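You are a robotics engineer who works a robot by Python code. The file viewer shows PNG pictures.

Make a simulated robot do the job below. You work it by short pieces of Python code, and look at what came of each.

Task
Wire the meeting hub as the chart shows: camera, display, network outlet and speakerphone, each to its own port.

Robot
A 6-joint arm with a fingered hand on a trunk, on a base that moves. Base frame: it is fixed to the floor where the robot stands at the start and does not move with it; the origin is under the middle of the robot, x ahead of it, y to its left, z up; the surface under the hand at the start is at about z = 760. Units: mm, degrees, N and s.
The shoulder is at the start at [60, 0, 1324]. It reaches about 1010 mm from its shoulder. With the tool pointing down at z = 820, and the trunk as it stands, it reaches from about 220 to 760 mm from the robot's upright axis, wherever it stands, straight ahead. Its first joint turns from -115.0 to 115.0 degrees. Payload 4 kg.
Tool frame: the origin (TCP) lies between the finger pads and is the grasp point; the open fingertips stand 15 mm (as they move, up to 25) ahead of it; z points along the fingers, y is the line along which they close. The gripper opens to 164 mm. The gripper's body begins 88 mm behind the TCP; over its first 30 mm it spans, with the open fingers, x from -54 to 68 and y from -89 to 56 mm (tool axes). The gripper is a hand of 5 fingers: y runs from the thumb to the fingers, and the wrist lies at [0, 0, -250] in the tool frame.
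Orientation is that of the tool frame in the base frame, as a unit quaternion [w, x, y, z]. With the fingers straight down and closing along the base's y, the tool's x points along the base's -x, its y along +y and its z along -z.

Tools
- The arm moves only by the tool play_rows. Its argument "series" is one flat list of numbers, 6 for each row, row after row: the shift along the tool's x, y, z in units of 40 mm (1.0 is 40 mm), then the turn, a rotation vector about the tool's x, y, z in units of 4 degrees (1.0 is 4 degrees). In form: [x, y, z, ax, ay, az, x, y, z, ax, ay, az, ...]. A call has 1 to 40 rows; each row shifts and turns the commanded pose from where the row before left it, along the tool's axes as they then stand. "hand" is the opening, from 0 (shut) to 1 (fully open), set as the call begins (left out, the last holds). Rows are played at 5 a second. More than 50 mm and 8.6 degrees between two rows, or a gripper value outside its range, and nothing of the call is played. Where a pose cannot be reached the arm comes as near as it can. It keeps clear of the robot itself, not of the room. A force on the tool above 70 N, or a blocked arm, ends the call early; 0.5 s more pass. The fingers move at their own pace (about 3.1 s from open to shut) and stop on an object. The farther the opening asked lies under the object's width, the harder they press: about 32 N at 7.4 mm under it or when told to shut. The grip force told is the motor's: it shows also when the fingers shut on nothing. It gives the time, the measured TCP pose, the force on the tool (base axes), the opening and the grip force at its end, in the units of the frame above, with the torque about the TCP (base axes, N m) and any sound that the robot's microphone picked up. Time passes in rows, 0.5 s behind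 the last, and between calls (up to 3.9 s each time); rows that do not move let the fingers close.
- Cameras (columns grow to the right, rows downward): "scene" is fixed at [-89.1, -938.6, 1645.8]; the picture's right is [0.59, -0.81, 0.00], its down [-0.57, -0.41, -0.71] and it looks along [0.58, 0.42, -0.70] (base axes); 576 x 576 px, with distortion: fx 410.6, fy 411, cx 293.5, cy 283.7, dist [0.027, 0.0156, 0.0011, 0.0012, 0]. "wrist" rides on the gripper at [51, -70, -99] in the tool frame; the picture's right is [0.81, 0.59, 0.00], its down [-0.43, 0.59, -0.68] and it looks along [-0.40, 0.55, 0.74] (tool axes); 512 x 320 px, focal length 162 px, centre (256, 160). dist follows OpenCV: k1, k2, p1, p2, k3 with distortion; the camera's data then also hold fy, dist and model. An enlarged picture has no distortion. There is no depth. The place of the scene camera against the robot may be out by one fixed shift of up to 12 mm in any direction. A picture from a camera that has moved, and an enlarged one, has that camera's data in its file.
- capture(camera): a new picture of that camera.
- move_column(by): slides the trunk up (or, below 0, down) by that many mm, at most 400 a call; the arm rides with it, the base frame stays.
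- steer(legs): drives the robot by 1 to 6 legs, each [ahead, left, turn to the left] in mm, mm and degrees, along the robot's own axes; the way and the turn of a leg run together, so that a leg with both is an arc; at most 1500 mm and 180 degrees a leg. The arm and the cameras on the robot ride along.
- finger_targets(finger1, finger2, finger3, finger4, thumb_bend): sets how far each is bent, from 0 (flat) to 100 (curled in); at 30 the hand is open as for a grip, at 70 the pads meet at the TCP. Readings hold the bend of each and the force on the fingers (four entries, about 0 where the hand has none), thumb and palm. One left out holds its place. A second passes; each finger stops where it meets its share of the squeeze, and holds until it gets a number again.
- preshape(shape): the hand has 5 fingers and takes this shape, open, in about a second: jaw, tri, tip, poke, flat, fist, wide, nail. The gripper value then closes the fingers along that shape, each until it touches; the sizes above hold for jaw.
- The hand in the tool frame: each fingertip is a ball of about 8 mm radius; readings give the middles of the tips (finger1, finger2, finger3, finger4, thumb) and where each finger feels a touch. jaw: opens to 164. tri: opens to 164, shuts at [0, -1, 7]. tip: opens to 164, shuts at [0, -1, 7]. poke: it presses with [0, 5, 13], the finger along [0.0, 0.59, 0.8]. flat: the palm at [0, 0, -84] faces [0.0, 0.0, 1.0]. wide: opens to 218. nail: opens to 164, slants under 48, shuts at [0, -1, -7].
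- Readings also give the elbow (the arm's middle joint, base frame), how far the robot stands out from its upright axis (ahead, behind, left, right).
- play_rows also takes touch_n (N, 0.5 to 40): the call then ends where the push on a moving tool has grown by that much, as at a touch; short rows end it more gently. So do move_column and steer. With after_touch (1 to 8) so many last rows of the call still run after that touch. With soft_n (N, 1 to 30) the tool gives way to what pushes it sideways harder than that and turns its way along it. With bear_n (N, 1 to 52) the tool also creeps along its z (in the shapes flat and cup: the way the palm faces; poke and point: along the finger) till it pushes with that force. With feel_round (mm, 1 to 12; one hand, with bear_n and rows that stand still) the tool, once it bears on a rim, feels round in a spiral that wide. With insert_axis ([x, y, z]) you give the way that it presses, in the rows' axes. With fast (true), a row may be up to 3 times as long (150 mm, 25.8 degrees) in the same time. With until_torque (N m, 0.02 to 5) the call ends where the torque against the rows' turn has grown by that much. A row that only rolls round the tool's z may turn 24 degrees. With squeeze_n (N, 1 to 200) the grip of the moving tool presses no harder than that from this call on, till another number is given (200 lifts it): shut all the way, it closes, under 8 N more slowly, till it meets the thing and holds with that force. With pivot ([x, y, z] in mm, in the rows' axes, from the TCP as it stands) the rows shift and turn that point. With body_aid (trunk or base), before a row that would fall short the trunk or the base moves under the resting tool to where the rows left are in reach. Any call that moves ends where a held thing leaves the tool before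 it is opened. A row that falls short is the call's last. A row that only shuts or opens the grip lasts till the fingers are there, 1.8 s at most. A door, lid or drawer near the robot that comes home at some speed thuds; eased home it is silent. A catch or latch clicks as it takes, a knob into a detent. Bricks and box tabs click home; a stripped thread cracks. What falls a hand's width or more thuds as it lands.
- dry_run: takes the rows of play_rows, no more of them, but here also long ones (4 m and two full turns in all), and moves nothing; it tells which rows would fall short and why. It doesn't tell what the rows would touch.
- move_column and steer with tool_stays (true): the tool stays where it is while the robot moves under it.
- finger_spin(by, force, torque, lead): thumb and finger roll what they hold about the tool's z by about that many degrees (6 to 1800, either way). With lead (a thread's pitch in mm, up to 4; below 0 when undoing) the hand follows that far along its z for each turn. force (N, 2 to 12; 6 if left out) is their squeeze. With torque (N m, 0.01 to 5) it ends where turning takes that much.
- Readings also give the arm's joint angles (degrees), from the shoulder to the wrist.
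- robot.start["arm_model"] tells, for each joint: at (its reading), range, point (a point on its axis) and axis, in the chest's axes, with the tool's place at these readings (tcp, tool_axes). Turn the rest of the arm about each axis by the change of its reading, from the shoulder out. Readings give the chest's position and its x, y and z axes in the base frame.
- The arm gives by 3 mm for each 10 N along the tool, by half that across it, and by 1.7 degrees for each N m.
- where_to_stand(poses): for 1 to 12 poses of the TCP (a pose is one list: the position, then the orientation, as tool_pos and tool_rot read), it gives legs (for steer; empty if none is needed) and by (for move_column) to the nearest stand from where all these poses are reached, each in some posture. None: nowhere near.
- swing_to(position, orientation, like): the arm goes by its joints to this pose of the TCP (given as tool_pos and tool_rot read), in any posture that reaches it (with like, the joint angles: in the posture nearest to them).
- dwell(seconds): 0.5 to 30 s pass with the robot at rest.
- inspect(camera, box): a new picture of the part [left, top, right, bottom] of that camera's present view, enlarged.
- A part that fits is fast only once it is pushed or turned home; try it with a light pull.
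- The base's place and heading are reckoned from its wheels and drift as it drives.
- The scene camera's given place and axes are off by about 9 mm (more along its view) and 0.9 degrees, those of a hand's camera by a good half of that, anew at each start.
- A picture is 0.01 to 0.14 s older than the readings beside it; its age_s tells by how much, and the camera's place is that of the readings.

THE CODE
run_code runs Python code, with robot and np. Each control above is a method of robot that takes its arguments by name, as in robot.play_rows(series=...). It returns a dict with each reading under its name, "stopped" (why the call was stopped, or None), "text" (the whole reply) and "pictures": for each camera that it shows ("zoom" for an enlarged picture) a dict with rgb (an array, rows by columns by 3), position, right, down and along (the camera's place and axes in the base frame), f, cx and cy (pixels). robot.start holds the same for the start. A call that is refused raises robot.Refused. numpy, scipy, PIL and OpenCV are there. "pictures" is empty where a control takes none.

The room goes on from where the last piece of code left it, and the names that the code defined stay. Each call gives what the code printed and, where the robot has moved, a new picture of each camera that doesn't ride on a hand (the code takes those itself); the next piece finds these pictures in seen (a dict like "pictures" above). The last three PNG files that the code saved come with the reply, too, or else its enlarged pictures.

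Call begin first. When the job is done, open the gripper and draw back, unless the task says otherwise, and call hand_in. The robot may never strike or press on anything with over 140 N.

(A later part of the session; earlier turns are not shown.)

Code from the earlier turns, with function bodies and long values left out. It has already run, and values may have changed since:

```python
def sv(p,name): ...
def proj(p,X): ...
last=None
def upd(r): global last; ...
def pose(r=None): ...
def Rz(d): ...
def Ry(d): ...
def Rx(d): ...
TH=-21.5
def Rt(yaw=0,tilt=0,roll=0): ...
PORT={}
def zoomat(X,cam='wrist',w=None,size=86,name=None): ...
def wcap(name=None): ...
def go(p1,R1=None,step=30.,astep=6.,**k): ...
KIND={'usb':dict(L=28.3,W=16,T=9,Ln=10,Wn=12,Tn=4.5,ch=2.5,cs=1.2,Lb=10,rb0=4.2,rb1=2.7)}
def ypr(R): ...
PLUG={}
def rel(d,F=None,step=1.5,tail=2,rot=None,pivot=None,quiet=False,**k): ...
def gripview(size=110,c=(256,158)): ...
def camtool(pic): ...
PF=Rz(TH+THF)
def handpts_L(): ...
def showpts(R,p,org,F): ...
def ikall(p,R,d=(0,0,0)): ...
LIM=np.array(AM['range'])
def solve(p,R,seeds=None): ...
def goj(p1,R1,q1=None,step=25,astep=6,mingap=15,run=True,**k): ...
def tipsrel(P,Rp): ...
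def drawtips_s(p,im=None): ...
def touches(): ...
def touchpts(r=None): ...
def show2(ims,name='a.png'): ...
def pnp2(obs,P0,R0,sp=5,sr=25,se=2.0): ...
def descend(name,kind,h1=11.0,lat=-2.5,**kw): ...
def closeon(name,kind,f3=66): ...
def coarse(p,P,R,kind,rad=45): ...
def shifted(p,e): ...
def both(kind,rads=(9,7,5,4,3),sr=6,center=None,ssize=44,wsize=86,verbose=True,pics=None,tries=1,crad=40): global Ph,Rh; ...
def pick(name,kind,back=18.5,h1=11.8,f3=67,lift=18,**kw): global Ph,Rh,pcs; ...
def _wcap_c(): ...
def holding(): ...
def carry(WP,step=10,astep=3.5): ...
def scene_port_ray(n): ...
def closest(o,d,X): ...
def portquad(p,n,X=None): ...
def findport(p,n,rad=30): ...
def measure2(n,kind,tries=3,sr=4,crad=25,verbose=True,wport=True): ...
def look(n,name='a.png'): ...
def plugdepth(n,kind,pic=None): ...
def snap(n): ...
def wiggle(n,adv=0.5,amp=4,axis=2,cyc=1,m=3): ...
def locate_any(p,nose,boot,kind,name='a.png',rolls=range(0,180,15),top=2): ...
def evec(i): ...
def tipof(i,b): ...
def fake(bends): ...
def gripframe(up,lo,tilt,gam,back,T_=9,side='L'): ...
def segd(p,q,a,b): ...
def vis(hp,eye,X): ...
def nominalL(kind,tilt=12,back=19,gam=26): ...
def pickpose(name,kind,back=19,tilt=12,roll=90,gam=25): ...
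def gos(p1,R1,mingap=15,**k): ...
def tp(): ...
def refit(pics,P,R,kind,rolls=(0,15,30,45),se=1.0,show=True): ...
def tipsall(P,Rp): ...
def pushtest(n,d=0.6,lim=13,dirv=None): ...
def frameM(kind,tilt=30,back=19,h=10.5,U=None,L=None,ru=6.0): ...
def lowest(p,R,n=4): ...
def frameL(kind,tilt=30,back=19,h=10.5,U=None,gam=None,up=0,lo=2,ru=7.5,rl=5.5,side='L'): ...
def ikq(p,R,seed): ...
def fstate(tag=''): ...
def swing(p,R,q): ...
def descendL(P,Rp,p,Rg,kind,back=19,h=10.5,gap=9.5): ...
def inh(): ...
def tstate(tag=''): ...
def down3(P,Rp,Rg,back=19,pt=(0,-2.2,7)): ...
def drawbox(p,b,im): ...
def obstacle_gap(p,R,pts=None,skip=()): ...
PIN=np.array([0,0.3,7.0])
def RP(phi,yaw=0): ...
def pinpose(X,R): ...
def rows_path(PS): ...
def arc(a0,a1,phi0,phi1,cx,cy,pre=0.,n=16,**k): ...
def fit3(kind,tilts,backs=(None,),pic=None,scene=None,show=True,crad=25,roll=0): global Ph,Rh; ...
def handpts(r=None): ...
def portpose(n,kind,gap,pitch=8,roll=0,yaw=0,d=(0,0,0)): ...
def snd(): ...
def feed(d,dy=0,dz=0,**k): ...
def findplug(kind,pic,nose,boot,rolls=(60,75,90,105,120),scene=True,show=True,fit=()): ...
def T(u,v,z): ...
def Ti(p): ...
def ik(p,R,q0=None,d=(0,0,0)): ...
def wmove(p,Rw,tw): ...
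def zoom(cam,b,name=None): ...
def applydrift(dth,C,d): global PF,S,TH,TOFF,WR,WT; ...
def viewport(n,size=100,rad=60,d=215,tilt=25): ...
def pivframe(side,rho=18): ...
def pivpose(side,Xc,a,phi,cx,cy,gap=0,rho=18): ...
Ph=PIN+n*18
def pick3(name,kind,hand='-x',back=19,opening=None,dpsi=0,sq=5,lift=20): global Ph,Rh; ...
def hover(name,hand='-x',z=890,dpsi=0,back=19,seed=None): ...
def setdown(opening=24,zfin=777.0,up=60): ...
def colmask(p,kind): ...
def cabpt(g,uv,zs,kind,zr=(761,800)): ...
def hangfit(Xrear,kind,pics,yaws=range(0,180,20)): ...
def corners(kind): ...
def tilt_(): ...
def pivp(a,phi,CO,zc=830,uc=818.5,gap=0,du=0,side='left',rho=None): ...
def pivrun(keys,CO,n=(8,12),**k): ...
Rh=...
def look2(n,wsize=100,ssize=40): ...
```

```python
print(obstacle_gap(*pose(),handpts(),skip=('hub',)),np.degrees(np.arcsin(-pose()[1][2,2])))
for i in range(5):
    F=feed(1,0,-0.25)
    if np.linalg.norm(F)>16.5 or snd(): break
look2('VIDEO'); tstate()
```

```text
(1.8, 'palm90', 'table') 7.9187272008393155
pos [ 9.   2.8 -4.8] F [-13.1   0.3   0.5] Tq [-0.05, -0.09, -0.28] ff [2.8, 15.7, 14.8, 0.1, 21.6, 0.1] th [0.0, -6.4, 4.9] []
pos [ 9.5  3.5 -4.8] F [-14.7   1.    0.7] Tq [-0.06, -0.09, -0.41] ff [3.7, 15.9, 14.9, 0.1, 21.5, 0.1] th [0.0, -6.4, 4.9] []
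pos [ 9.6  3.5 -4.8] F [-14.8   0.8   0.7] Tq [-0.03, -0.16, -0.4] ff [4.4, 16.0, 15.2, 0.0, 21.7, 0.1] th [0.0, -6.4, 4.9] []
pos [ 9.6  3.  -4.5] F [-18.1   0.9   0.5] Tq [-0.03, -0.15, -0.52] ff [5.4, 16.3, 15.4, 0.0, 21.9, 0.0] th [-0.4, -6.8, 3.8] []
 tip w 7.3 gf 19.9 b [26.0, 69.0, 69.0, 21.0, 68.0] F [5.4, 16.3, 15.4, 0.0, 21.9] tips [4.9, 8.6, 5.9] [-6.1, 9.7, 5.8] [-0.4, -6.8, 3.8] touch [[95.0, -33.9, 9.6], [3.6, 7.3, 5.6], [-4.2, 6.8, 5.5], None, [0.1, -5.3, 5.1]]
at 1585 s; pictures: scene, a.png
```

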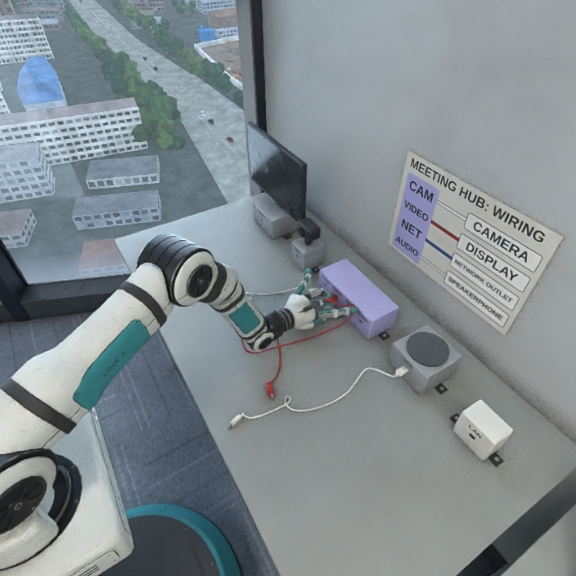

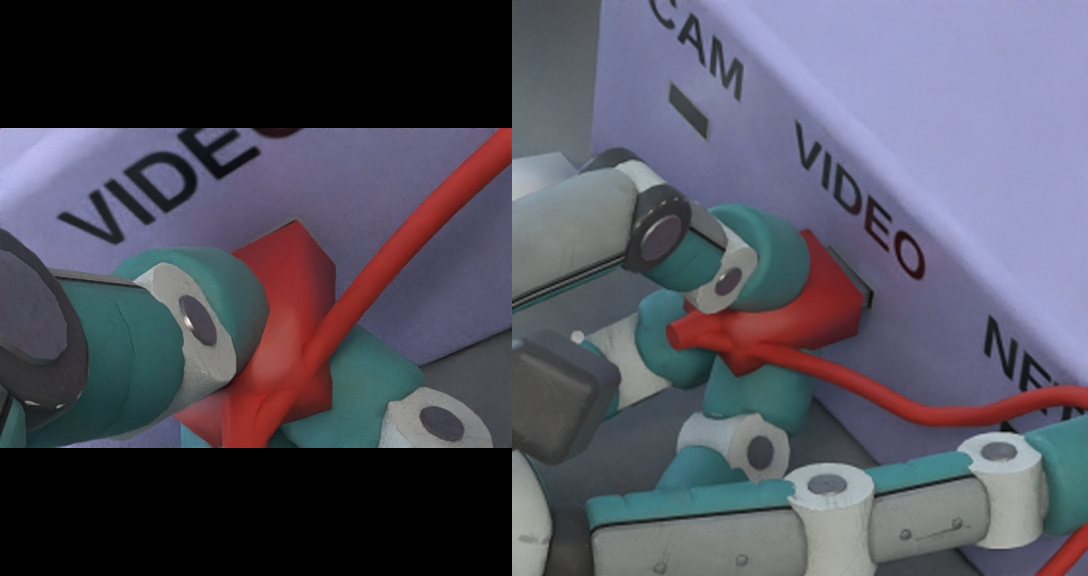

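```python
feed(-5,0,0)
rel([0,0,0],PF,rot=Rz(-3),pivot=PIN,tail=3,quiet=True); feed(0)
rel([0,0,0],PF,rot=Rz(-3),pivot=PIN,tail=3,quiet=True); feed(0)
off,ang,npt=measure2('VIDEO','hdmi',tries=4,sr=4,crad=15,wport=False)
```

```text
pos [ 9.7  2.7 -4.7] F [-7.2  0.4 -0.3] Tq [-0.05, -0.15, -0.32] ff [3.4, 15.2, 14.4, 0.1, 19.7, 0.0] th [-0.3, -6.6, 5.1] []
pos [ 9.3  3.2 -4.6] F [-5.5  0.6 -0.4] Tq [0.02, -0.0, -0.01] ff [0.0, 15.4, 14.4, 0.1, 19.9, 0.1] th [-0.3, -6.6, 5.1] []
pos [ 9.7  4.4 -4.9] F [-5.2  1.2  0.1] Tq [0.0, 0.0, 0.01] ff [0.0, 14.9, 14.4, 0.0, 20.1, 0.0] th [-0.3, -6.6, 5.1] []
fit (141, 101) ypr [-6.7  3.3 -0.2] change [-3.5 -1.4  1.2] touch in plug [array([-17.9,  -1.2,  -5.7]), array([-18.8,   6.8,  -5.4]), array([-18.3,   2.7,   7.8])] tool z in plug [99. 14. -9.] ff [0.0, 14.9, 14.4, 0.0, 20.1, 0.0]
nose-port [ 6.5  0.6 -2.2] resid [0.05] | kin [ 4.3 -1.7 -2.5] | roll,pitch,yaw [ 0.   3.3 -6.4]
at 1593 s; pictures: scene, a.png
```

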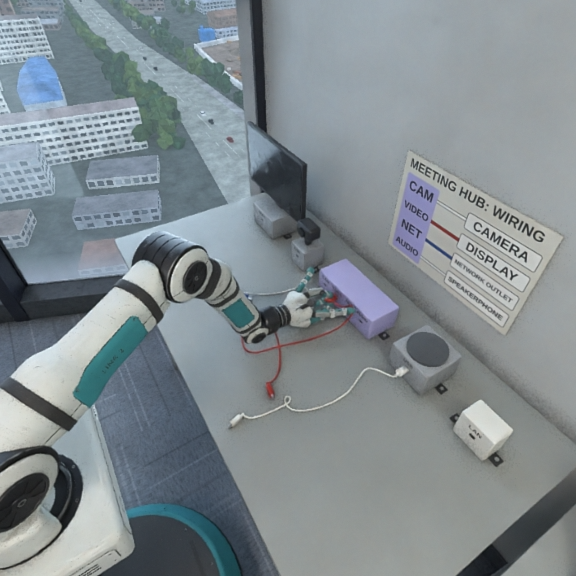

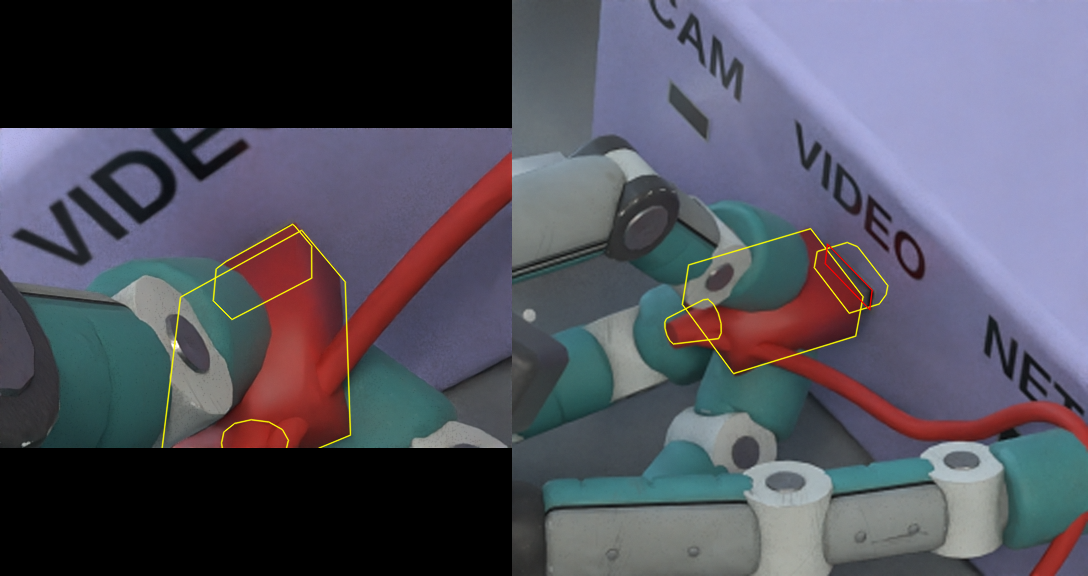

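```python
for i in range(4):
    F=feed(0,-1,0)
    if abs(F[1])>4.5: break
off,ang,npt=measure2('VIDEO','hdmi',tries=4,sr=4,crad=15,wport=False)
```

```text
pos [ 9.7  4.2 -4.6] F [-5.4  1.9 -0.7] Tq [0.02, 0.01, -0.01] ff [0.0, 15.1, 14.8, 0.0, 19.5, 0.1] th [-0.2, -7.4, 4.4] []
pos [ 9.7  4.1 -4.7] F [-5.8  2.2  0.5] Tq [-0.02, 0.0, 0.01] ff [0.0, 14.9, 14.7, 0.0, 20.1, 0.0] th [0.3, -7.4, 5.2] []
pos [ 9.6  4.5 -3.8] F [-6.9  3.   0.3] Tq [0.02, 0.01, 0.07] ff [0.0, 14.7, 14.9, 0.0, 20.3, 0.0] th [0.4, -6.6, 4.0] []
pos [ 9.5  3.9 -3.8] F [-6.8  3.5  0.8] Tq [-0.03, 0.01, 0.08] ff [0.0, 14.7, 15.0, 0.1, 20.4, 0.0] th [0.4, -6.6, 4.0] []
fit (128, 97) ypr [-2.7  1.   0.6] change [ 0.8 -2.3  3.7] touch in plug [array([-17.5,  -0.6,  -6.8]), array([-17.7,   6.7,  -6.7]), array([-16.8,   3. ,   6.3])] tool z in plug [ 99.   8. -13.] ff [0.0, 14.7, 15.0, 0.1, 20.4, 0.0]
nose-port [ 6.2  0.2 -1. ] resid [0.03] | kin [ 4.4 -1.4 -0.8] | roll,pitch,yaw [ 0.7  1.  -2.5]
at 1599 s; pictures: scene, a.png
```

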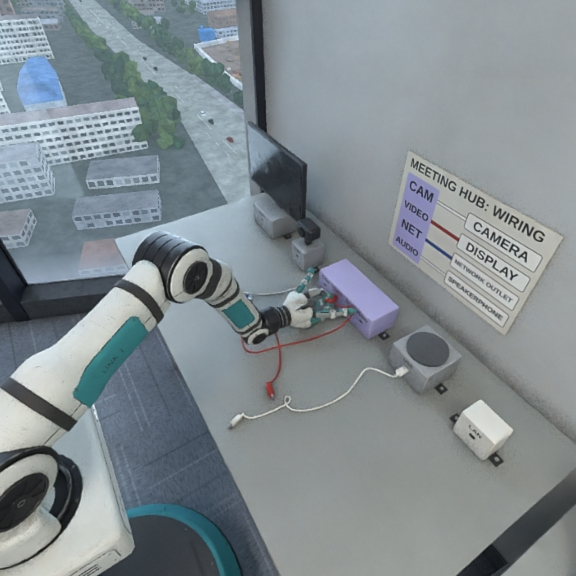

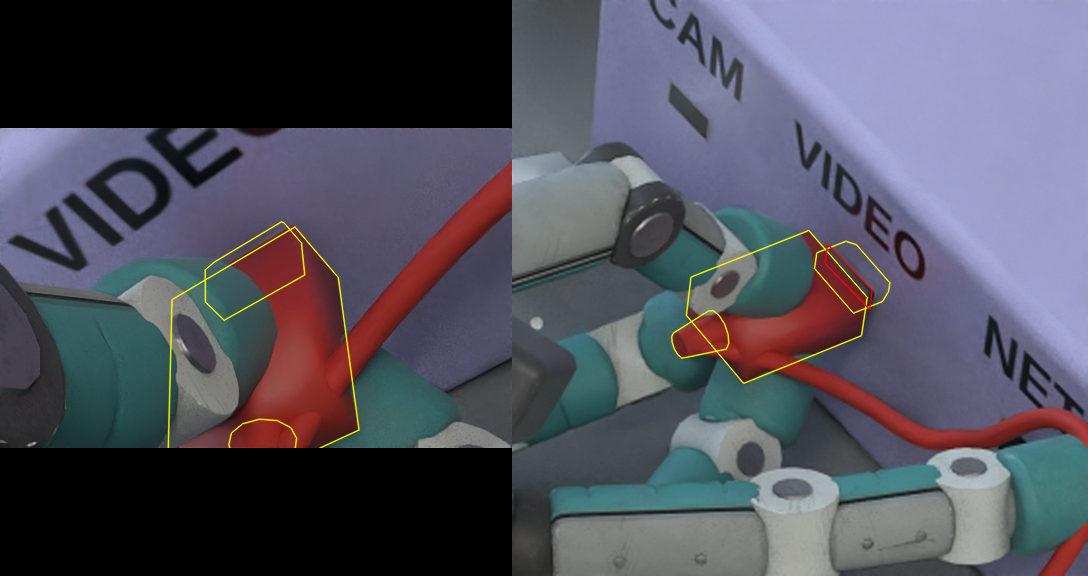

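```python
feed(0,-1,0); feed(0,-1,0); feed(0,2,0)
for i in range(8):
    F=feed(1,0,0)
    if np.linalg.norm(F)>15.5 or snd(): break
look2('VIDEO'); tstate()
```

```text
pos [11.2  1.1 -3.4] F [-6.5  4.3  0.3] Tq [-0.01, -0.04, 0.09] ff [0.0, 14.6, 15.1, 0.0, 20.3, 0.0] th [0.4, -6.6, 4.0] []
pos [11.1  0.8 -3.4] F [-6.4  4.5  0.4] Tq [-0.02, -0.04, 0.11] ff [0.0, 14.4, 15.1, 0.1, 20.3, 0.0] th [0.4, -6.6, 4.0] []
pos [11.2  1.4 -3.4] F [-6.   3.3  0.6] Tq [-0.01, -0.04, 0.05] ff [0.0, 14.4, 14.8, 0.0, 20.2, 0.1] th [0.4, -6.6, 4.0] []
pos [11.3  1.5 -3.4] F [-7.2  3.5  1. ] Tq [0.01, -0.01, 0.09] ff [0.1, 14.6, 14.9, 0.1, 20.6, 0.1] th [0.4, -6.6, 4.0] []
pos [11.5  1.4 -3.6] F [-9.1  4.1  0.8] Tq [-0.02, -0.02, 0.12] ff [0.0, 15.0, 15.4, 0.0, 21.1, 0.1] th [0.4, -6.6, 4.0] []
pos [ 9.9  3.3 -5.4] F [-9.7  3.5  0.8] Tq [-0.01, -0.03, 0.05] ff [0.0, 15.1, 15.6, 0.0, 21.4, 0.1] th [0.4, -6.6, 4.0] []
pos [12.2  2.4 -4.5] F [-10.2   3.8   0.8] Tq [-0.04, -0.01, 0.03] ff [0.1, 15.2, 15.8, 0.0, 21.6, 0.0] th [0.4, -6.6, 4.0] []
pos [13.3  1.8 -4.4] F [-9.4  3.7  0.6] Tq [0.02, -0.0, 0.07] ff [0.1, 15.3, 15.6, 0.0, 21.2, 0.0] th [0.4, -6.6, 4.0] ['heard: snap']
 tip w 6.9 gf 20.4 b [27.0, 69.0, 69.0, 21.0, 68.0] F [0.1, 15.3, 15.6, 0.0, 21.2] tips [5.4, 9.8, 5.7] [-6.1, 9.7, 5.8] [0.4, -6.6, 4.0] touch [None, [3.0, 6.9, 6.2], [-4.4, 7.6, 6.3], None, [0.5, -5.8, 5.4]]
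at 1611 s; pictures: scene, a.png
```

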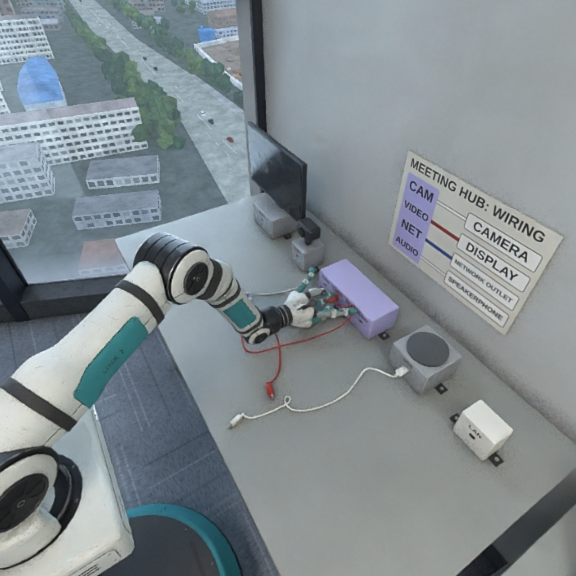

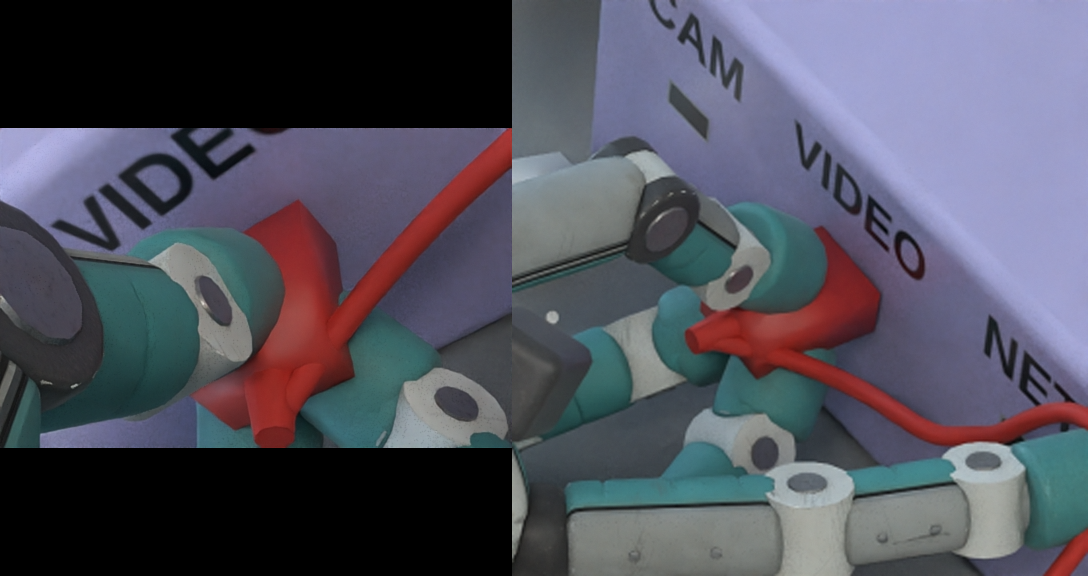

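```python
feed(1,1.5,0); feed(1,1.5,0)
F=feed(-4,0,0); F=feed(-4,0,0)
for i in range(6):
    if F[0]>3.5: break
    F=feed(-1,0,0)
look2('VIDEO')
```

```text
pos [13.5  3.3 -3.9] F [-11.3  -0.3   1.6] Tq [0.02, -0.06, 0.04] ff [0.0, 15.6, 15.3, 0.1, 22.3, 0.1] th [0.4, -6.6, 4.0] []
pos [13.8  3.6 -4. ] F [-13.9  -1.5   2.2] Tq [0.02, -0.06, 0.01] ff [0.1, 16.0, 15.5, 0.1, 23.5, 0.1] th [0.4, -6.6, 4.0] []
pos [13.3  3.7 -4. ] F [-6.1 -1.4  0.7] Tq [-0.02, -0.03, 0.06] ff [0.1, 15.3, 14.8, 0.1, 21.1, 0.0] th [0.4, -6.6, 4.0] []
pos [12.7  2.7 -4.9] F [ 3.8 -1.2 -0.4] Tq [-0.06, -0.01, 0.02] ff [0.0, 13.6, 13.5, 0.0, 18.1, 0.0] th [0.4, -6.6, 4.0] []
at 1620 s; pictures: scene, a.png
```

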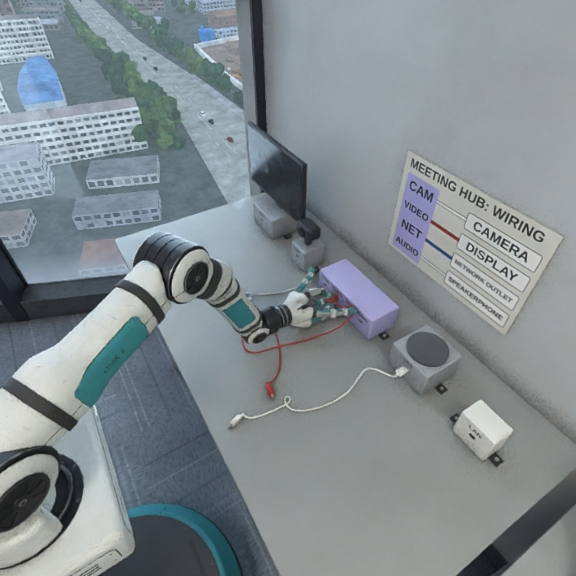

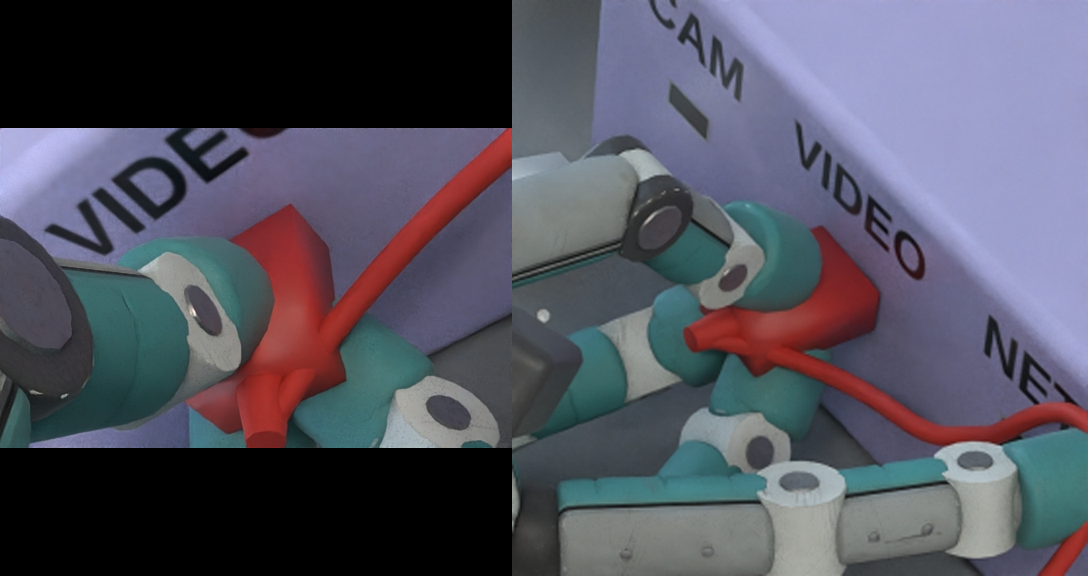

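```python
def release(kind,back=70,up=80,extra=8):
    upd(robot.play_rows(series=[0]*6*7,hand=(KIND[kind]['T']+extra)/164)); tstate('open'); print(last['ft_force'])
    R=pose()[1]; zt=R[:,2]
    rel(-zt*22,step=3,tail=1,touch_n=5)
    if last['stopped']: return
    rel(-zt*(back-22)+[0,0,8],step=6,tail=1,touch_n=5)
feed(1.6,-0.5,0.3)
release('hdmi')
sv(wcap(),'b.png')
sv(zoomat(PORT['VIDEO']-PF[:,0]*60,'scene',size=130),'a.png')
```

```text
pos [12.9  2.9 -5.1] F [ 1.5 -1.4  0.8] Tq [0.03, -0.05, 0.03] ff [0.0, 13.7, 13.5, 0.0, 19.0, 0.1] th [0.4, -6.6, 4.0] []
open tip w 19.3 gf 0.1 b [0.0, 65.0, 65.0, 0.0, 65.0] F [0.0, 0.0, 0.1, 0.0, 0.1] tips [11.3, 13.4, 7.6] [-11.0, 13.8, 6.7] [-0.6, -18.3, 7.0] touch [None, None, None, None, None]
[-0.7, 0.7, 0.7]
t 1625.8 pos [612.5, -533.2, 808.1] F [0.1, 0.2, -0.6] T [-0.03, -0.01, 0.02] stop None J [-29.0, 69.4, 0.0, 89.3, -149.5, 63.0, -9.6]
t 1628.5 pos [568.0, -518.9, 823.4] F [0.5, 1.4, -0.2] T [0.0, 0.03, 0.05] stop None J [-31.5, 64.3, 0.0, 99.6, -148.1, 67.8, -7.4]
at 1628 s; pictures: scene, b.png, a.png
```

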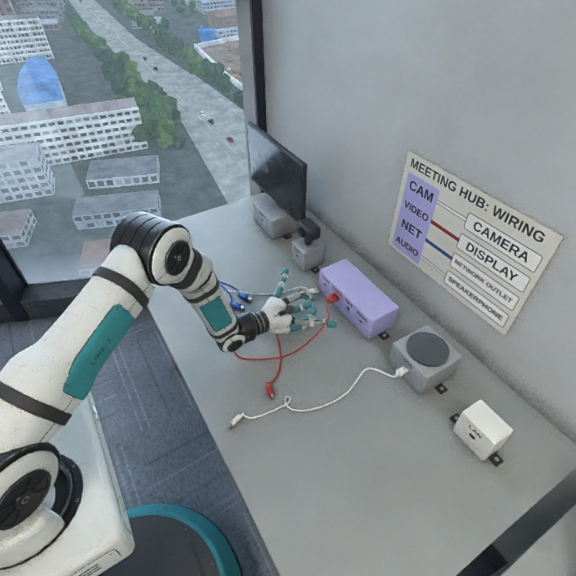

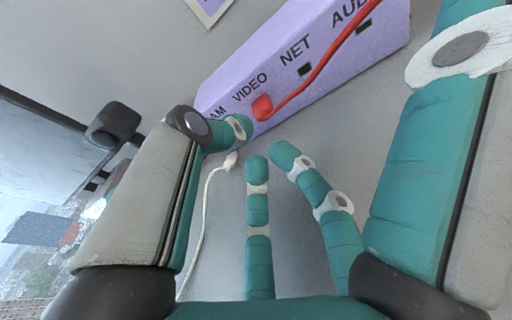

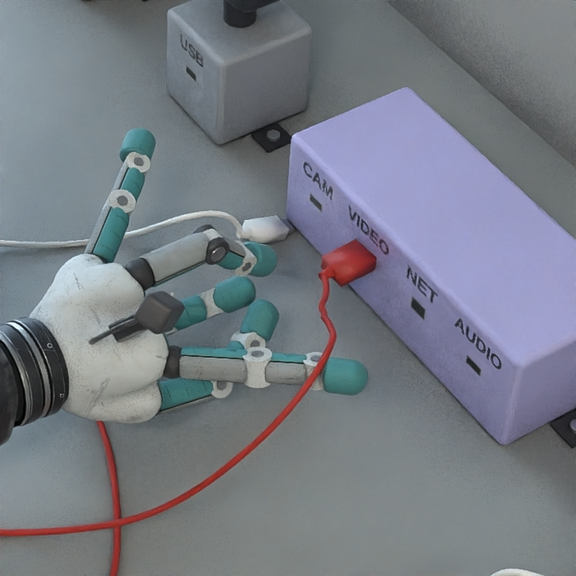

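```python
p0,R0=pose()
print(obstacle_gap(p0+PF@[-55,25,0],R0,handpts()))
rel([-55,25,0],PF,step=6,tail=2,touch_n=5)
sv(zoomat(PORT['VIDEO']-PF[:,0]*110,'scene',size=150),'a.png')
```

```text
(16.7, 'f2pip', 'table')
t 1631.8 pos [525.9, -474.7, 823.7] F [-0.01, 0.08, -0.13] T [0.0, 0.0, -0.01] stop None J [-37.9, 62.6, 0.0, 105.4, -142.3, 72.1, -6.3]
at 1632 s; pictures: scene, a.png
```

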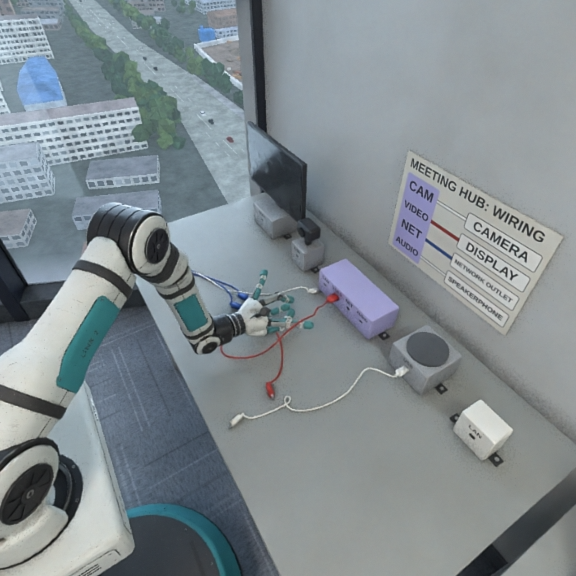

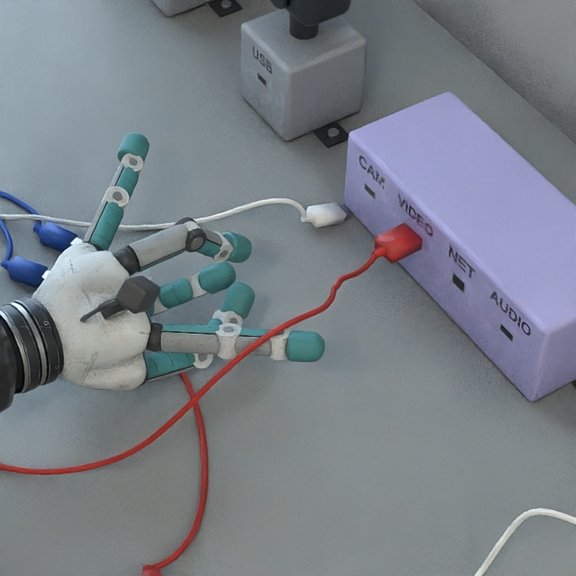

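```python
p0,R0=pose(); f1=np.array(last['fingertips'][0]); X=p0+R0@f1; print(Ti(X),f1)
R1=PF@Ry(50)@PF.T@R0; X1=X+PF@[-25,0,-15]; p1=X1-R1@f1
print(Ti(p1),obstacle_gap(p1,R1,handpts()),ikall(p1,R1))
q1=ikq(p1,R1,[-35,45,0,100,-60,40,30]); print(q1)
goj(p1,R1,q1=q1,mingap=8,run=False)
```

```text
[ 659.7 -363.6  859.2] [113.9 -36.1 -12.1]
[ 610.  -248.7  819. ] (36.3, 'f2tip', 'table') [[-33.0, 42.0, 0.0, 107.0, -79.0, 15.0, -72.0, 0], [-33.0, 42.0, 0.0, 107.0, 101.0, -15.0, 108.0, 0]]
[-33.5  41.7   0.  107.1 -78.7  15.4 -71.8]
goj to [-33.  42.   0. 107. -79.  15. -72.] rows 12 gap (10.5, 'f3tip', 'table')
at 1632 s; pictures: none, as the robot has not moved
```

```python
fd=np.array([0.6,-0.2,0.77])
for pit,rol in ((50,20),(50,35),(65,25),(40,45),(30,50)):
    R1=PF@Ry(pit)@Rx(rol)@PF.T@R0; X1=X+PF@[-30,0,-45]; p1=X1-R1@f1
    print(pit,rol,Ti(p1).round(),(PF.T@R1@fd).round(2),obstacle_gap(p1,R1,handpts()),ikall(p1,R1)[0])
```

```text
50 20 [ 637. -244.  816.] [ 0.4 -0.6 -0.7] (31.1, 'f2tip', 'table') [-31.0, 44.0, 0.0, 104.0, -84.0, 12.0, -49.0, 0]
50 35 [ 660. -249.  835.] [ 0.3 -0.5 -0.8] (45.4, 'f1tip', 'table') [-29.0, 43.0, 0.0, 102.0, -83.0, 10.0, -38.0, 0]
65 25 [ 646. -245.  818.] [ 0.2 -0.6 -0.8] (36.6, 'f2tip', 'table') [-28.0, 47.0, 0.0, 92.0, -9.0, 23.0, -120.0, 0]
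40 45 [ 669. -257.  855.] [ 0.4 -0.5 -0.8] (45.4, 'f1tip', 'table') [-30.0, 41.0, 0.0, 108.0, -134.0, 19.0, 23.0, 0]
30 50 [ 665. -263.  869.] [ 0.5 -0.4 -0.8] (45.4, 'f1tip', 'table') [-31.0, 42.0, 0.0, 113.0, 33.0, -34.0, -140.0, 0]
at 1632 s; pictures: none, as the robot has not moved
```

```python
R1=PF@Ry(35)@Rx(48)@PF.T@R0; X1=X+PF@[-30,0,-45]; p1=X1-R1@f1
q1=ikq(p1,R1,[-31,42,0,110,-140,26,30]); print(q1)
goj(p1,R1,q1=q1,mingap=8,touch_n=6)
sv(zoomat(PORT['VIDEO']-PF[:,0]*130,'scene',size=150),'a.png')
```

```text
[ -30.1   41.3    0.   111.  -142.7   26.5   33.6]
goj to [ -30.   41.    0.  111. -143.   27.   34.] rows 11 gap (17.0, 'f2pip', 'table')
t 1634.9 pos [524.1, -486.6, 861.6] F [0.16, -0.16, -0.28] T [0.04, -0.06, 0.02] stop None J [-30.1, 41.3, 0.0, 111.6, -143.9, 27.4, 34.8]
   err [-1.9  0.6 -1.2]
at 1635 s; pictures: scene, a.png
```

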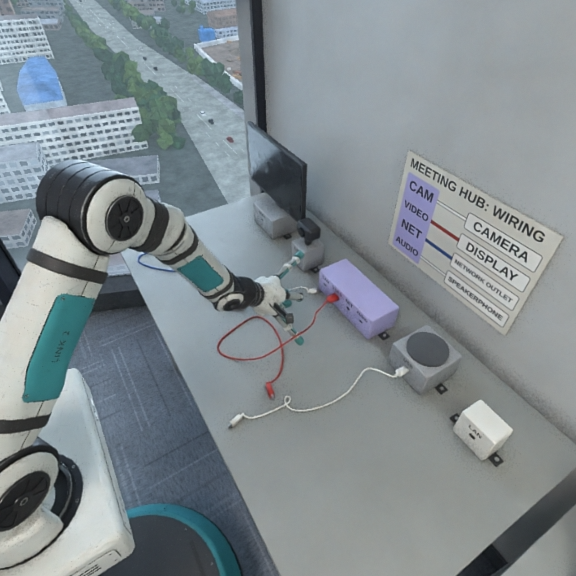

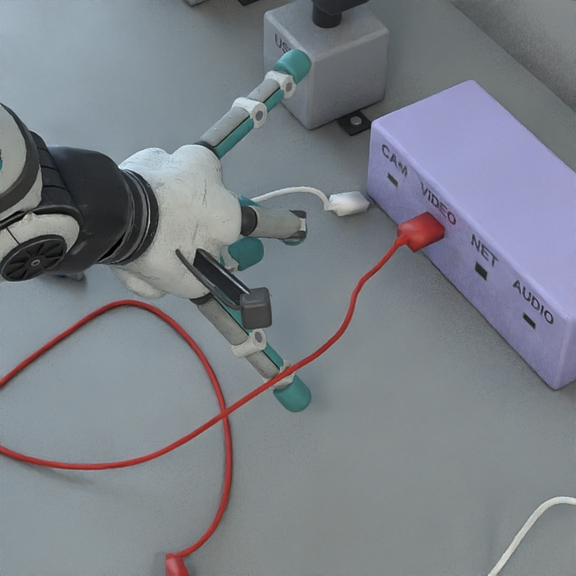

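```python
R1=pose()[1]
rel(-R1@fd*50+PF@[-15,15,0],step=8,tail=3,touch_n=5)
sv(zoomat(PORT['VIDEO']-PF[:,0]*130,'scene',size=150),'a.png')
```

```text
t 1638.3 pos [505.6, -437.5, 900.9] F [0.21, -0.13, 0.07] T [0.01, -0.01, 0.0] stop None J [-36.3, 35.0, 0.0, 114.9, -130.3, 27.3, 25.6]
at 1638 s; pictures: scene, a.png
```

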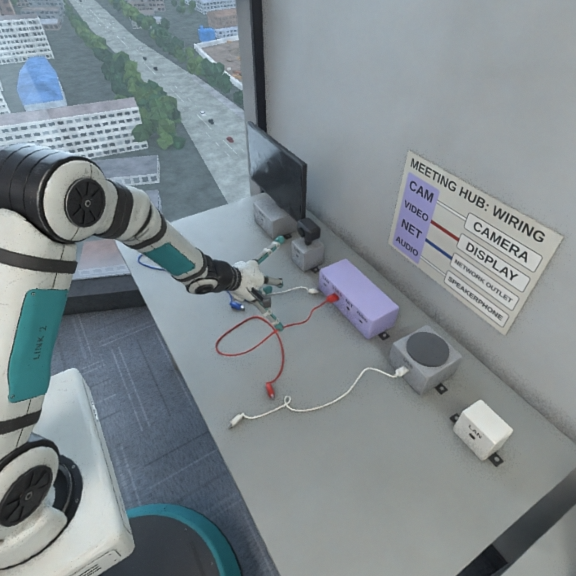

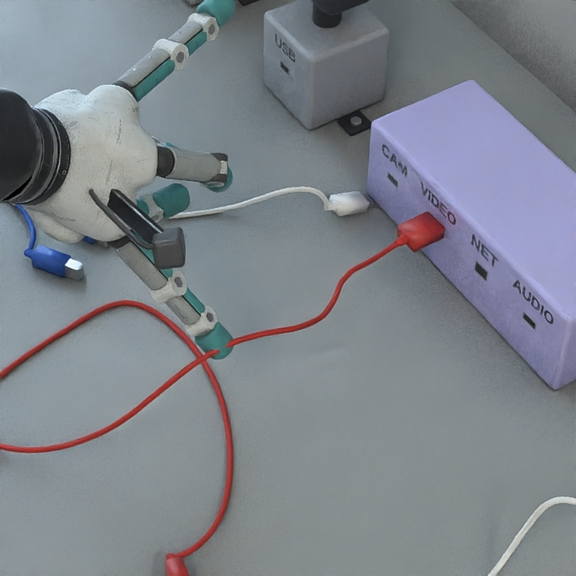

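```python
p0,R0=pose(); X=p0+R0@f1
rel([0,0,0],rot=PF@Ry(12)@Rx(10)@PF.T,pivot=f1,tail=0,quiet=True)
rel(PF@[-15,20,5],step=10,tail=4,touch_n=5)
sv(zoomat(PORT['VIDEO']-PF[:,0]*130,'scene',size=150),'a.png')
```

```text
t 1641.9 pos [505.4, -428.7, 913.1] F [0.19, 0.23, -0.06] T [0.04, 0.0, 0.02] stop None J [-32.5, 31.4, 0.0, 112.3, -125.9, 9.6, 27.1]
at 1642 s; pictures: scene, a.png
```

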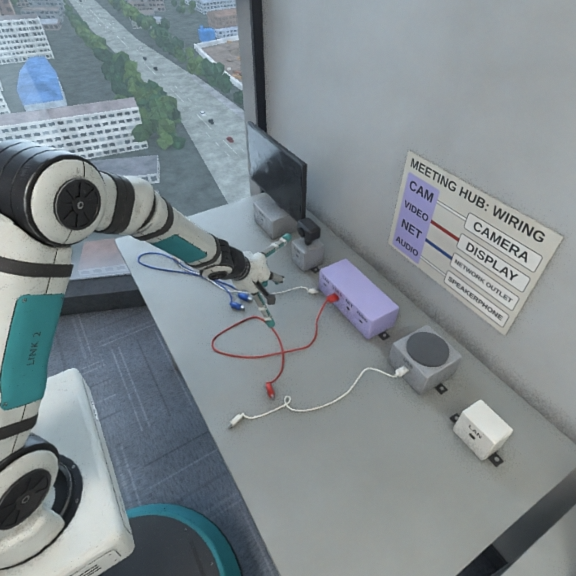

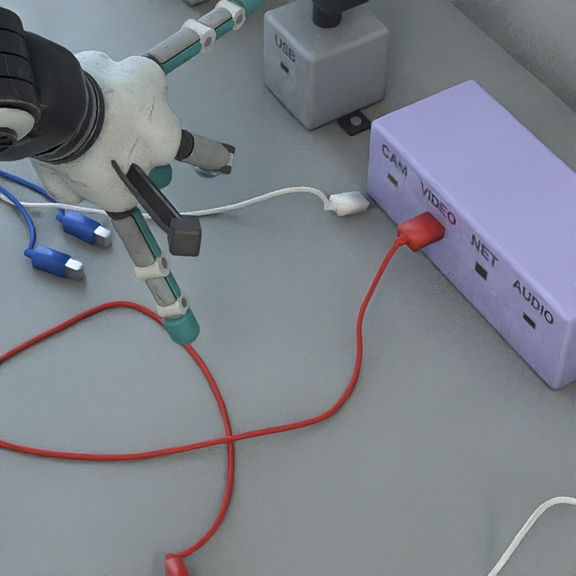

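```python
def fakegrip(sx,t,back=19,off=0):
    global Ph,Rh
    fit3.sx=sx; n=np.array([sx*np.cos(np.radians(t)),0,np.sin(np.radians(t))]); zt=np.array([0,-1.,0]); Rh=np.array([n,np.cross(zt,n),zt]).T; Ph=PIN+n*back+Rh[:,1]*off
HPC=handpts({'bend':[27,69,69,21,68],'fingertips':[[89,-28.6,4.9],[5.4,7.5,5.7],[-5.8,8.8,6],[-93.5,-30.7,3.7],[0.5,-8,4.8]]})
for sx,t in ((-1,80),(-1,85),(-1,90),(1,50),(1,55),(1,60),(1,70),(1,80),(1,90)):
    fakegrip(sx,t); p,R=portpose('AUDIO','usb',-9,pitch=7)
    print(sx,t,obstacle_gap(p,R,HPC,skip=('table',)),obstacle_gap(p,R,HPC),ikall(p,R)[0])
for sx,side in ((-1,'left'),(1,'right')):
    fakegrip(sx,0); CO=corners('usb')
    for a,phi,zc in ((40,42,833),(58,42,831),(58,10,824),(66,-8,819)):
        p,R=pivp(a,phi,CO,zc,side=side); print(side,a,phi,Ti(p).round(),obstacle_gap(p,R,HPC),ikall(p,R)[0])
```

```text
-1 80 (-6.0, 'f4tip', 'hub') (-6.0, 'f4tip', 'hub') [-22.0, 70.0, 0.0, 90.0, -145.0, 66.0, -13.0, 0]
-1 85 (2.1, 'f4tip', 'hub') (2.1, 'f4tip', 'hub') [-20.0, 69.0, 0.0, 92.0, -153.0, 66.0, -9.0, 0]
-1 90 (10.2, 'f4tip', 'hub') (4.9, 'palm90', 'table') [-17.0, 68.0, 0.0, 94.0, -161.0, 66.0, -6.0, 0]
1 50 (9.5, 'f2tip', 'hub') (2.2, 'palm90', 'table') [2.0, 72.0, 0.0, 85.0, -46.0, -68.0, -159.0, 0]
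1 55 (10.0, 'f2tip', 'hub') (2.8, 'palm90', 'table') [-0.0, 71.0, 0.0, 88.0, -38.0, -67.0, -163.0, 0]
1 60 (10.4, 'f2tip', 'hub') (3.3, 'palm90', 'table') [-2.0, 70.0, 0.0, 91.0, 150.0, 67.0, 13.0, 0]
1 70 (11.4, 'f2tip', 'hub') (4.2, 'palm90', 'table') [-7.0, 69.0, 0.0, 94.0, 166.0, 67.0, 7.0, 0]
1 80 (12.2, 'thtip', 'hub') (4.7, 'palm90', 'table') [-12.0, 68.0, 0.0, 95.0, -178.0, 66.0, 1.0, 0]
1 90 (10.2, 'f4tip', 'hub') (4.9, 'palm90', 'table') [-17.0, 68.0, 0.0, 94.0, -161.0, 66.0, -6.0, 0]
left 40 42 [ 815. -170.  852.] (6.2, 'f4tip', 'hub') [-15.0, 82.0, 0.0, 27.0, 46.0, 58.0, -10.0, 0]
left 58 42 [ 813. -176.  857.] (7.5, 'f4tip', 'hub') [-15.0, 80.0, 0.0, 30.0, 47.0, 57.0, -11.0, 0]
left 58 10 [ 811. -172.  851.] (6.2, 'f3tip', 'hub') [-25.0, 81.0, 0.0, 22.0, 3.0, 58.0, 22.0, 0]
left 66 -8 [ 808. -173.  847.] (3.3, 'f3tip', 'hub') [-31.0, 87.0, 0.0, 12.0, -18.0, 67.0, 37.0, 11]
right 40 42 [ 815. -436.  852.] (4.5, 'f1tip', 'hub') [-20.0, 90.0, 0.0, 12.0, -43.0, 85.0, 30.0, 11]
right 58 42 [ 813. -431.  857.] (5.8, 'f1tip', 'hub') [-21.0, 90.0, 0.0, 12.0, -43.0, 86.0, 30.0, 11]
right 58 10 [ 811. -434.  851.] (6.9, 'f2tip', 'hub') [-12.0, 62.0, 0.0, 57.0, -18.0, 48.0, 23.0, 0]
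right 66 -8 [ 808. -433.  847.] (4.0, 'f2tip', 'hub') [-6.0, 57.0, 0.0, 68.0, 11.0, 34.0, -4.0, 0]
at 1642 s; pictures: none, as the robot has not moved
```

```python
rel([0,0,60],step=20,quiet=True,tail=1)
P,R=PLUG['w2b']; print(Ti(P),ypr(R))
s_=zoomat(T(387,-455,768),'scene',size=50); sv(s_,'a.png')
```

```text
[ 435.6 -345.7  768.9] [-156.1    0.2   89.1]
at 1643 s; pictures: scene, a.png
```

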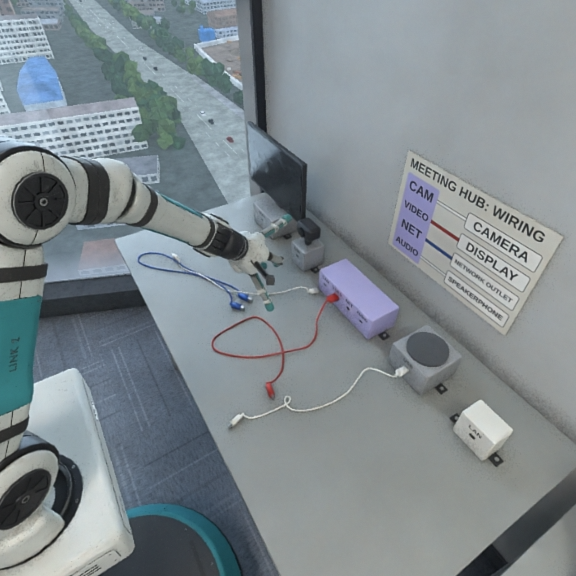

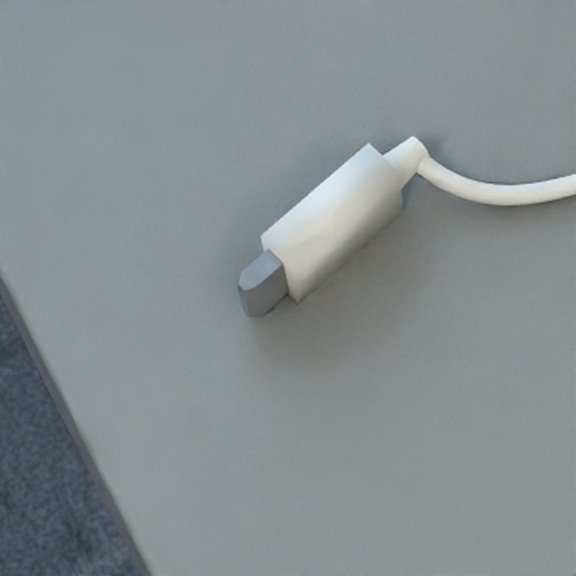

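```python
P,R=locate_any(s_,(248,298),(420,146),'usb',name=None,rolls=(75,90,105)); PLUG['w2b']=(P,R)
upd(robot.steer(legs=[[0,100,0]])); upd(robot.move_column(by=80)); print([l for l in last['text'].split('\n') if 'heading' in l or 'chest pos' in l])
psi=ypr(R)[0]; Rg=Rt(psi); pa=np.array([P[0],P[1],890])+Rz(TH+psi)@[-19,0,0]
for z in (890,778): 
    pa[2]=z; print(ikq(pa,Rg,[0,20,0,130,0,40,60]))
print(LIM)
```

```text
(76, 94) [ 386.7 -450.1  768.7] [-165.7   -0.4   88.2]
(76, 90) [ 386.7 -450.6  768.9] [-165.4   -1.6   91.6]
(66, 82) [ 387.  -449.5  770.6] [-167.8    4.1   75.8]
['robot x, y, heading: [-164.0, -402.0, -21.7]', 'chest position: [-161.0, -399.5, 1201.0]']
[  1.9  23.9   0.  136.6   0.1  19.5  73.5]
[  1.9  44.2   0.  130.5   0.3   5.3  73.3]
[[-112.  112.]
 [ -18.  155.]
 [   0.    0.]
 [   2.  147.]
 [-164.  164.]
 [ -81.   81.]
 [-172.  172.]]
at 1646 s; pictures: scene
```

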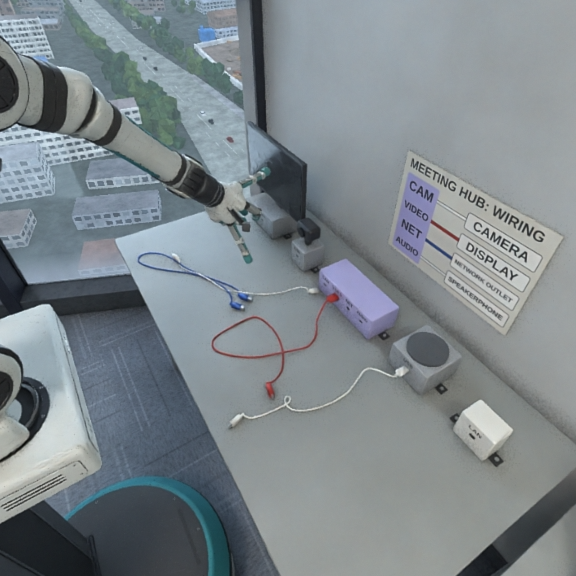

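```python
pa[2]=975
q1=ikq(pa,Rg,[0,20,0,130,0,40,60]); print(q1)
try: goj(pa,Rg,q1=q1)
except RuntimeError as e:
    print(e); swing(pa,Rg,q1)
upd(robot.move_column(by=-80)); print(Ti(pose()[0]),last['joint angles'])
w=wcap(); z_=zoomat(P+R@[-12,0,0],'wrist',w=w,size=86); sv(z_,'a.png'); sv(w,'b.png')
print(proj(z_,P+R@[9,0,0]),proj(z_,P+R@[-37,0,0]))
```

```text
[  1.9   9.6   0.  137.4   0.1  33.   73.6]
goj to [  2.  10.   0. 137.   0.  33.  74.] rows 35 gap (169.3, 'f4tip', 'screen')
t 1654.2 pos [212.0, -562.9, 974.8] F [-0.32, 0.08, -0.03] T [0.05, -0.02, 0.03] stop None J [2.0, 9.2, 0.0, 137.9, 0.2, 32.7, 73.5]
   err [-1.7  0.  -0.2]
[ 403.3 -446.4  895.6] [2.0, 9.1, 0.0, 137.8, 0.2, 32.9, 73.5]
[186.6 218.5] [347.   95.1]
at 1656 s; pictures: scene, a.png, b.png
```

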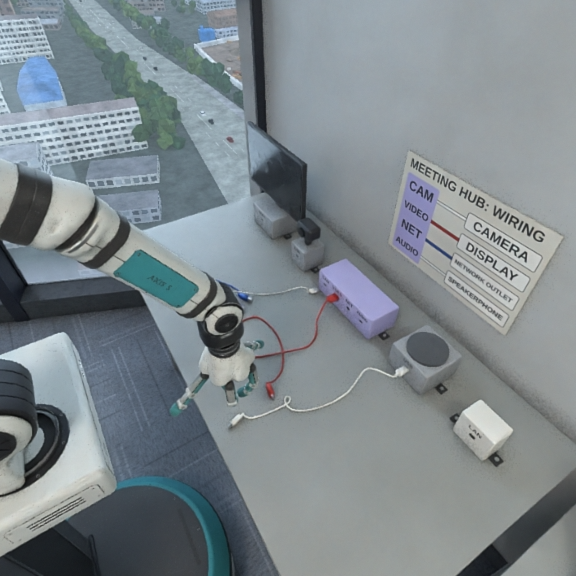

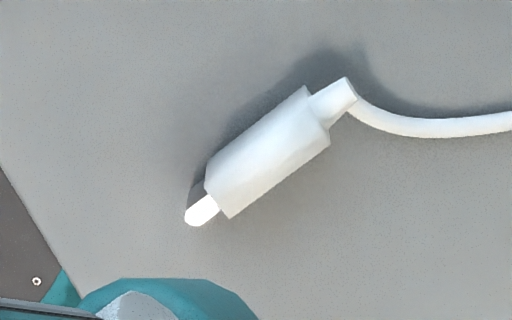

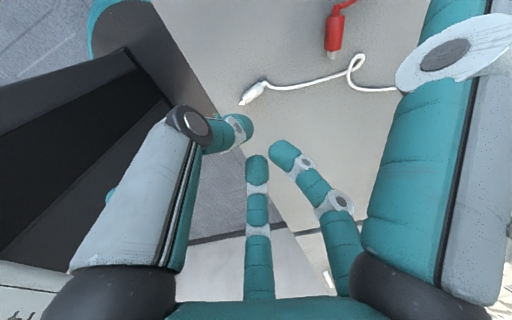

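```python
P,R=findplug('usb',z_,(188,220),(352,88),rolls=(75,90,105),scene=False,show=False); PLUG['w2b']=(P,R)
pick3('w2b','usb',hand='-x',back=19)
fit3('usb',(-5,5),(19,),pic=gripview(100,(252,152)))
```

```text
(88, 91) [ 387.8 -449.1  768.5] [-165.5    0.8   89.2]
(72, 81) [ 388.2 -449.4  769.8] [-165.9    0.    96.6]
(55, 63) [ 386.9 -447.6  768.4] [-165.5   -0.4   68.2]
=> (92, 90) [array([ 387.9, -449. ,  768.8])] [-165.5    0.7   89.4] {}
t 1665.4 pos [217.3, -565.9, 777.1] F [-0.3, -0.2, 0.4] T [-0.02, -0.02, -0.03] stop stopped in row 12: the force on the tool changed by as much as was asked; the commanded pose now lies on the row's line, as far along as the tool got J [2.1, 30.0, 0.0, 135.0, 0.2, 15.0, 73.0]
[[-32.6  18.    8.6]
 [-10.1  18.6   9.5]
 [-21.8 -16.    9.6]] [0.0, 0.1, 0.4, 0.0, 0.0, 0.0] [None, None, [-9.8, 14.2, 16.3], None, None]
closed tip w 6.4 gf 5.5 b [23.0, 68.0, 68.0, 23.0, 68.0] F [0.0, 3.8, 4.6, 0.0, 5.3] tips [6.5, 9.7, 6.8] [-6.7, 8.2, 7.1] [-0.1, -11.8, 6.6] touch [None, [4.3, 4.8, 6.5], [-4.9, 4.9, 8.8], None, [0.3, -5.8, 7.0]]
lifted tip w 6.4 gf 5.6 b [24.0, 68.0, 68.0, 24.0, 68.0] F [0.1, 3.8, 3.6, 0.1, 5.2] tips [6.5, 9.7, 6.8] [-6.7, 8.2, 7.1] [-0.1, -11.8, 6.6] touch [None, [4.9, 5.3, 6.3], [-4.5, 3.7, 7.4], None, [0.1, -6.4, 7.3]]
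[(73, 78), (24, 34)] tilt 1.3 ny -3.5 zt [0.06, -1.0, -0.0] pinch in plug [-22.2   0.7  -0. ] Ph [-22.1  -2.3   8.2]
at 1671 s; pictures: scene, a.png
```

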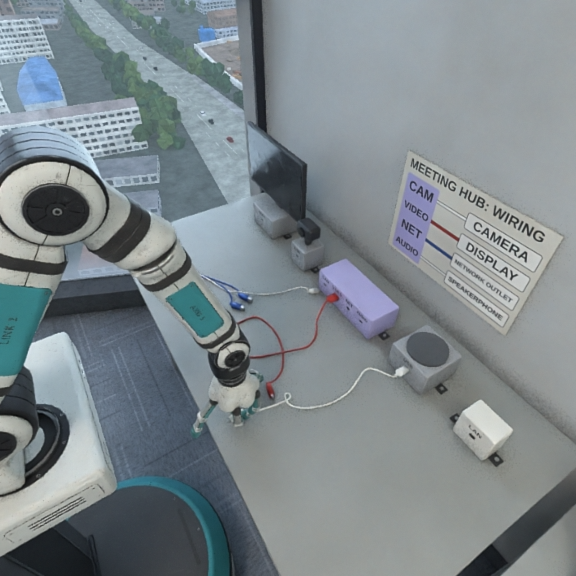

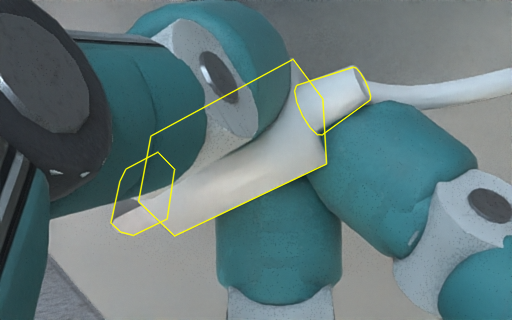

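```python
p0,R0=pose()
go(T(430,-480,880),R0,step=15,quiet=True)
go(T(640,-510,950),Rt(-130),step=20,quiet=True); tstate()
go(T(720,-330,950),Rt(-95),step=20); tstate()
fit3('usb',(-5,5,15),(22,),pic=gripview(100,(252,152)))
```

```text
tip w 6.4 gf 5.3 b [24.0, 68.0, 68.0, 24.0, 68.0] F [0.1, 3.8, 3.7, 0.0, 5.3] tips [6.5, 9.7, 6.8] [-6.7, 8.2, 7.1] [-0.1, -11.8, 6.6] touch [None, [3.6, 4.4, 7.0], [-5.0, 3.7, 6.5], None, [-0.4, -6.4, 7.3]]
t 1678.7 pos [549.3, -569.5, 950.1] F [-0.6, 0.7, 0.0] T [0.0, -0.04, 0.01] stop None J [-9.0, 47.1, 0.0, 67.1, 0.3, 65.4, 13.7]
   err [0.3 1.4 0.1] [ 0.2 -0.3  0.1]
 tip w 6.4 gf 5.1 b [24.0, 68.0, 68.0, 24.0, 68.0] F [0.0, 3.8, 3.5, 0.1, 5.2] tips [6.5, 9.7, 6.8] [-6.7, 8.2, 7.1] [-0.1, -11.8, 6.6] touch [None, [4.4, 5.2, 7.0], [-3.9, 4.3, 6.8], None, [0.0, -5.7, 6.5]]
[(72, 77), (72, 77), (53, 57)] tilt 0.5 ny -3.6 zt [0.06, -1.0, 0.02] pinch in plug [-22.1   0.6  -0. ] Ph [-22.1  -2.3   7.7]
at 1679 s; pictures: scene, a.png
```

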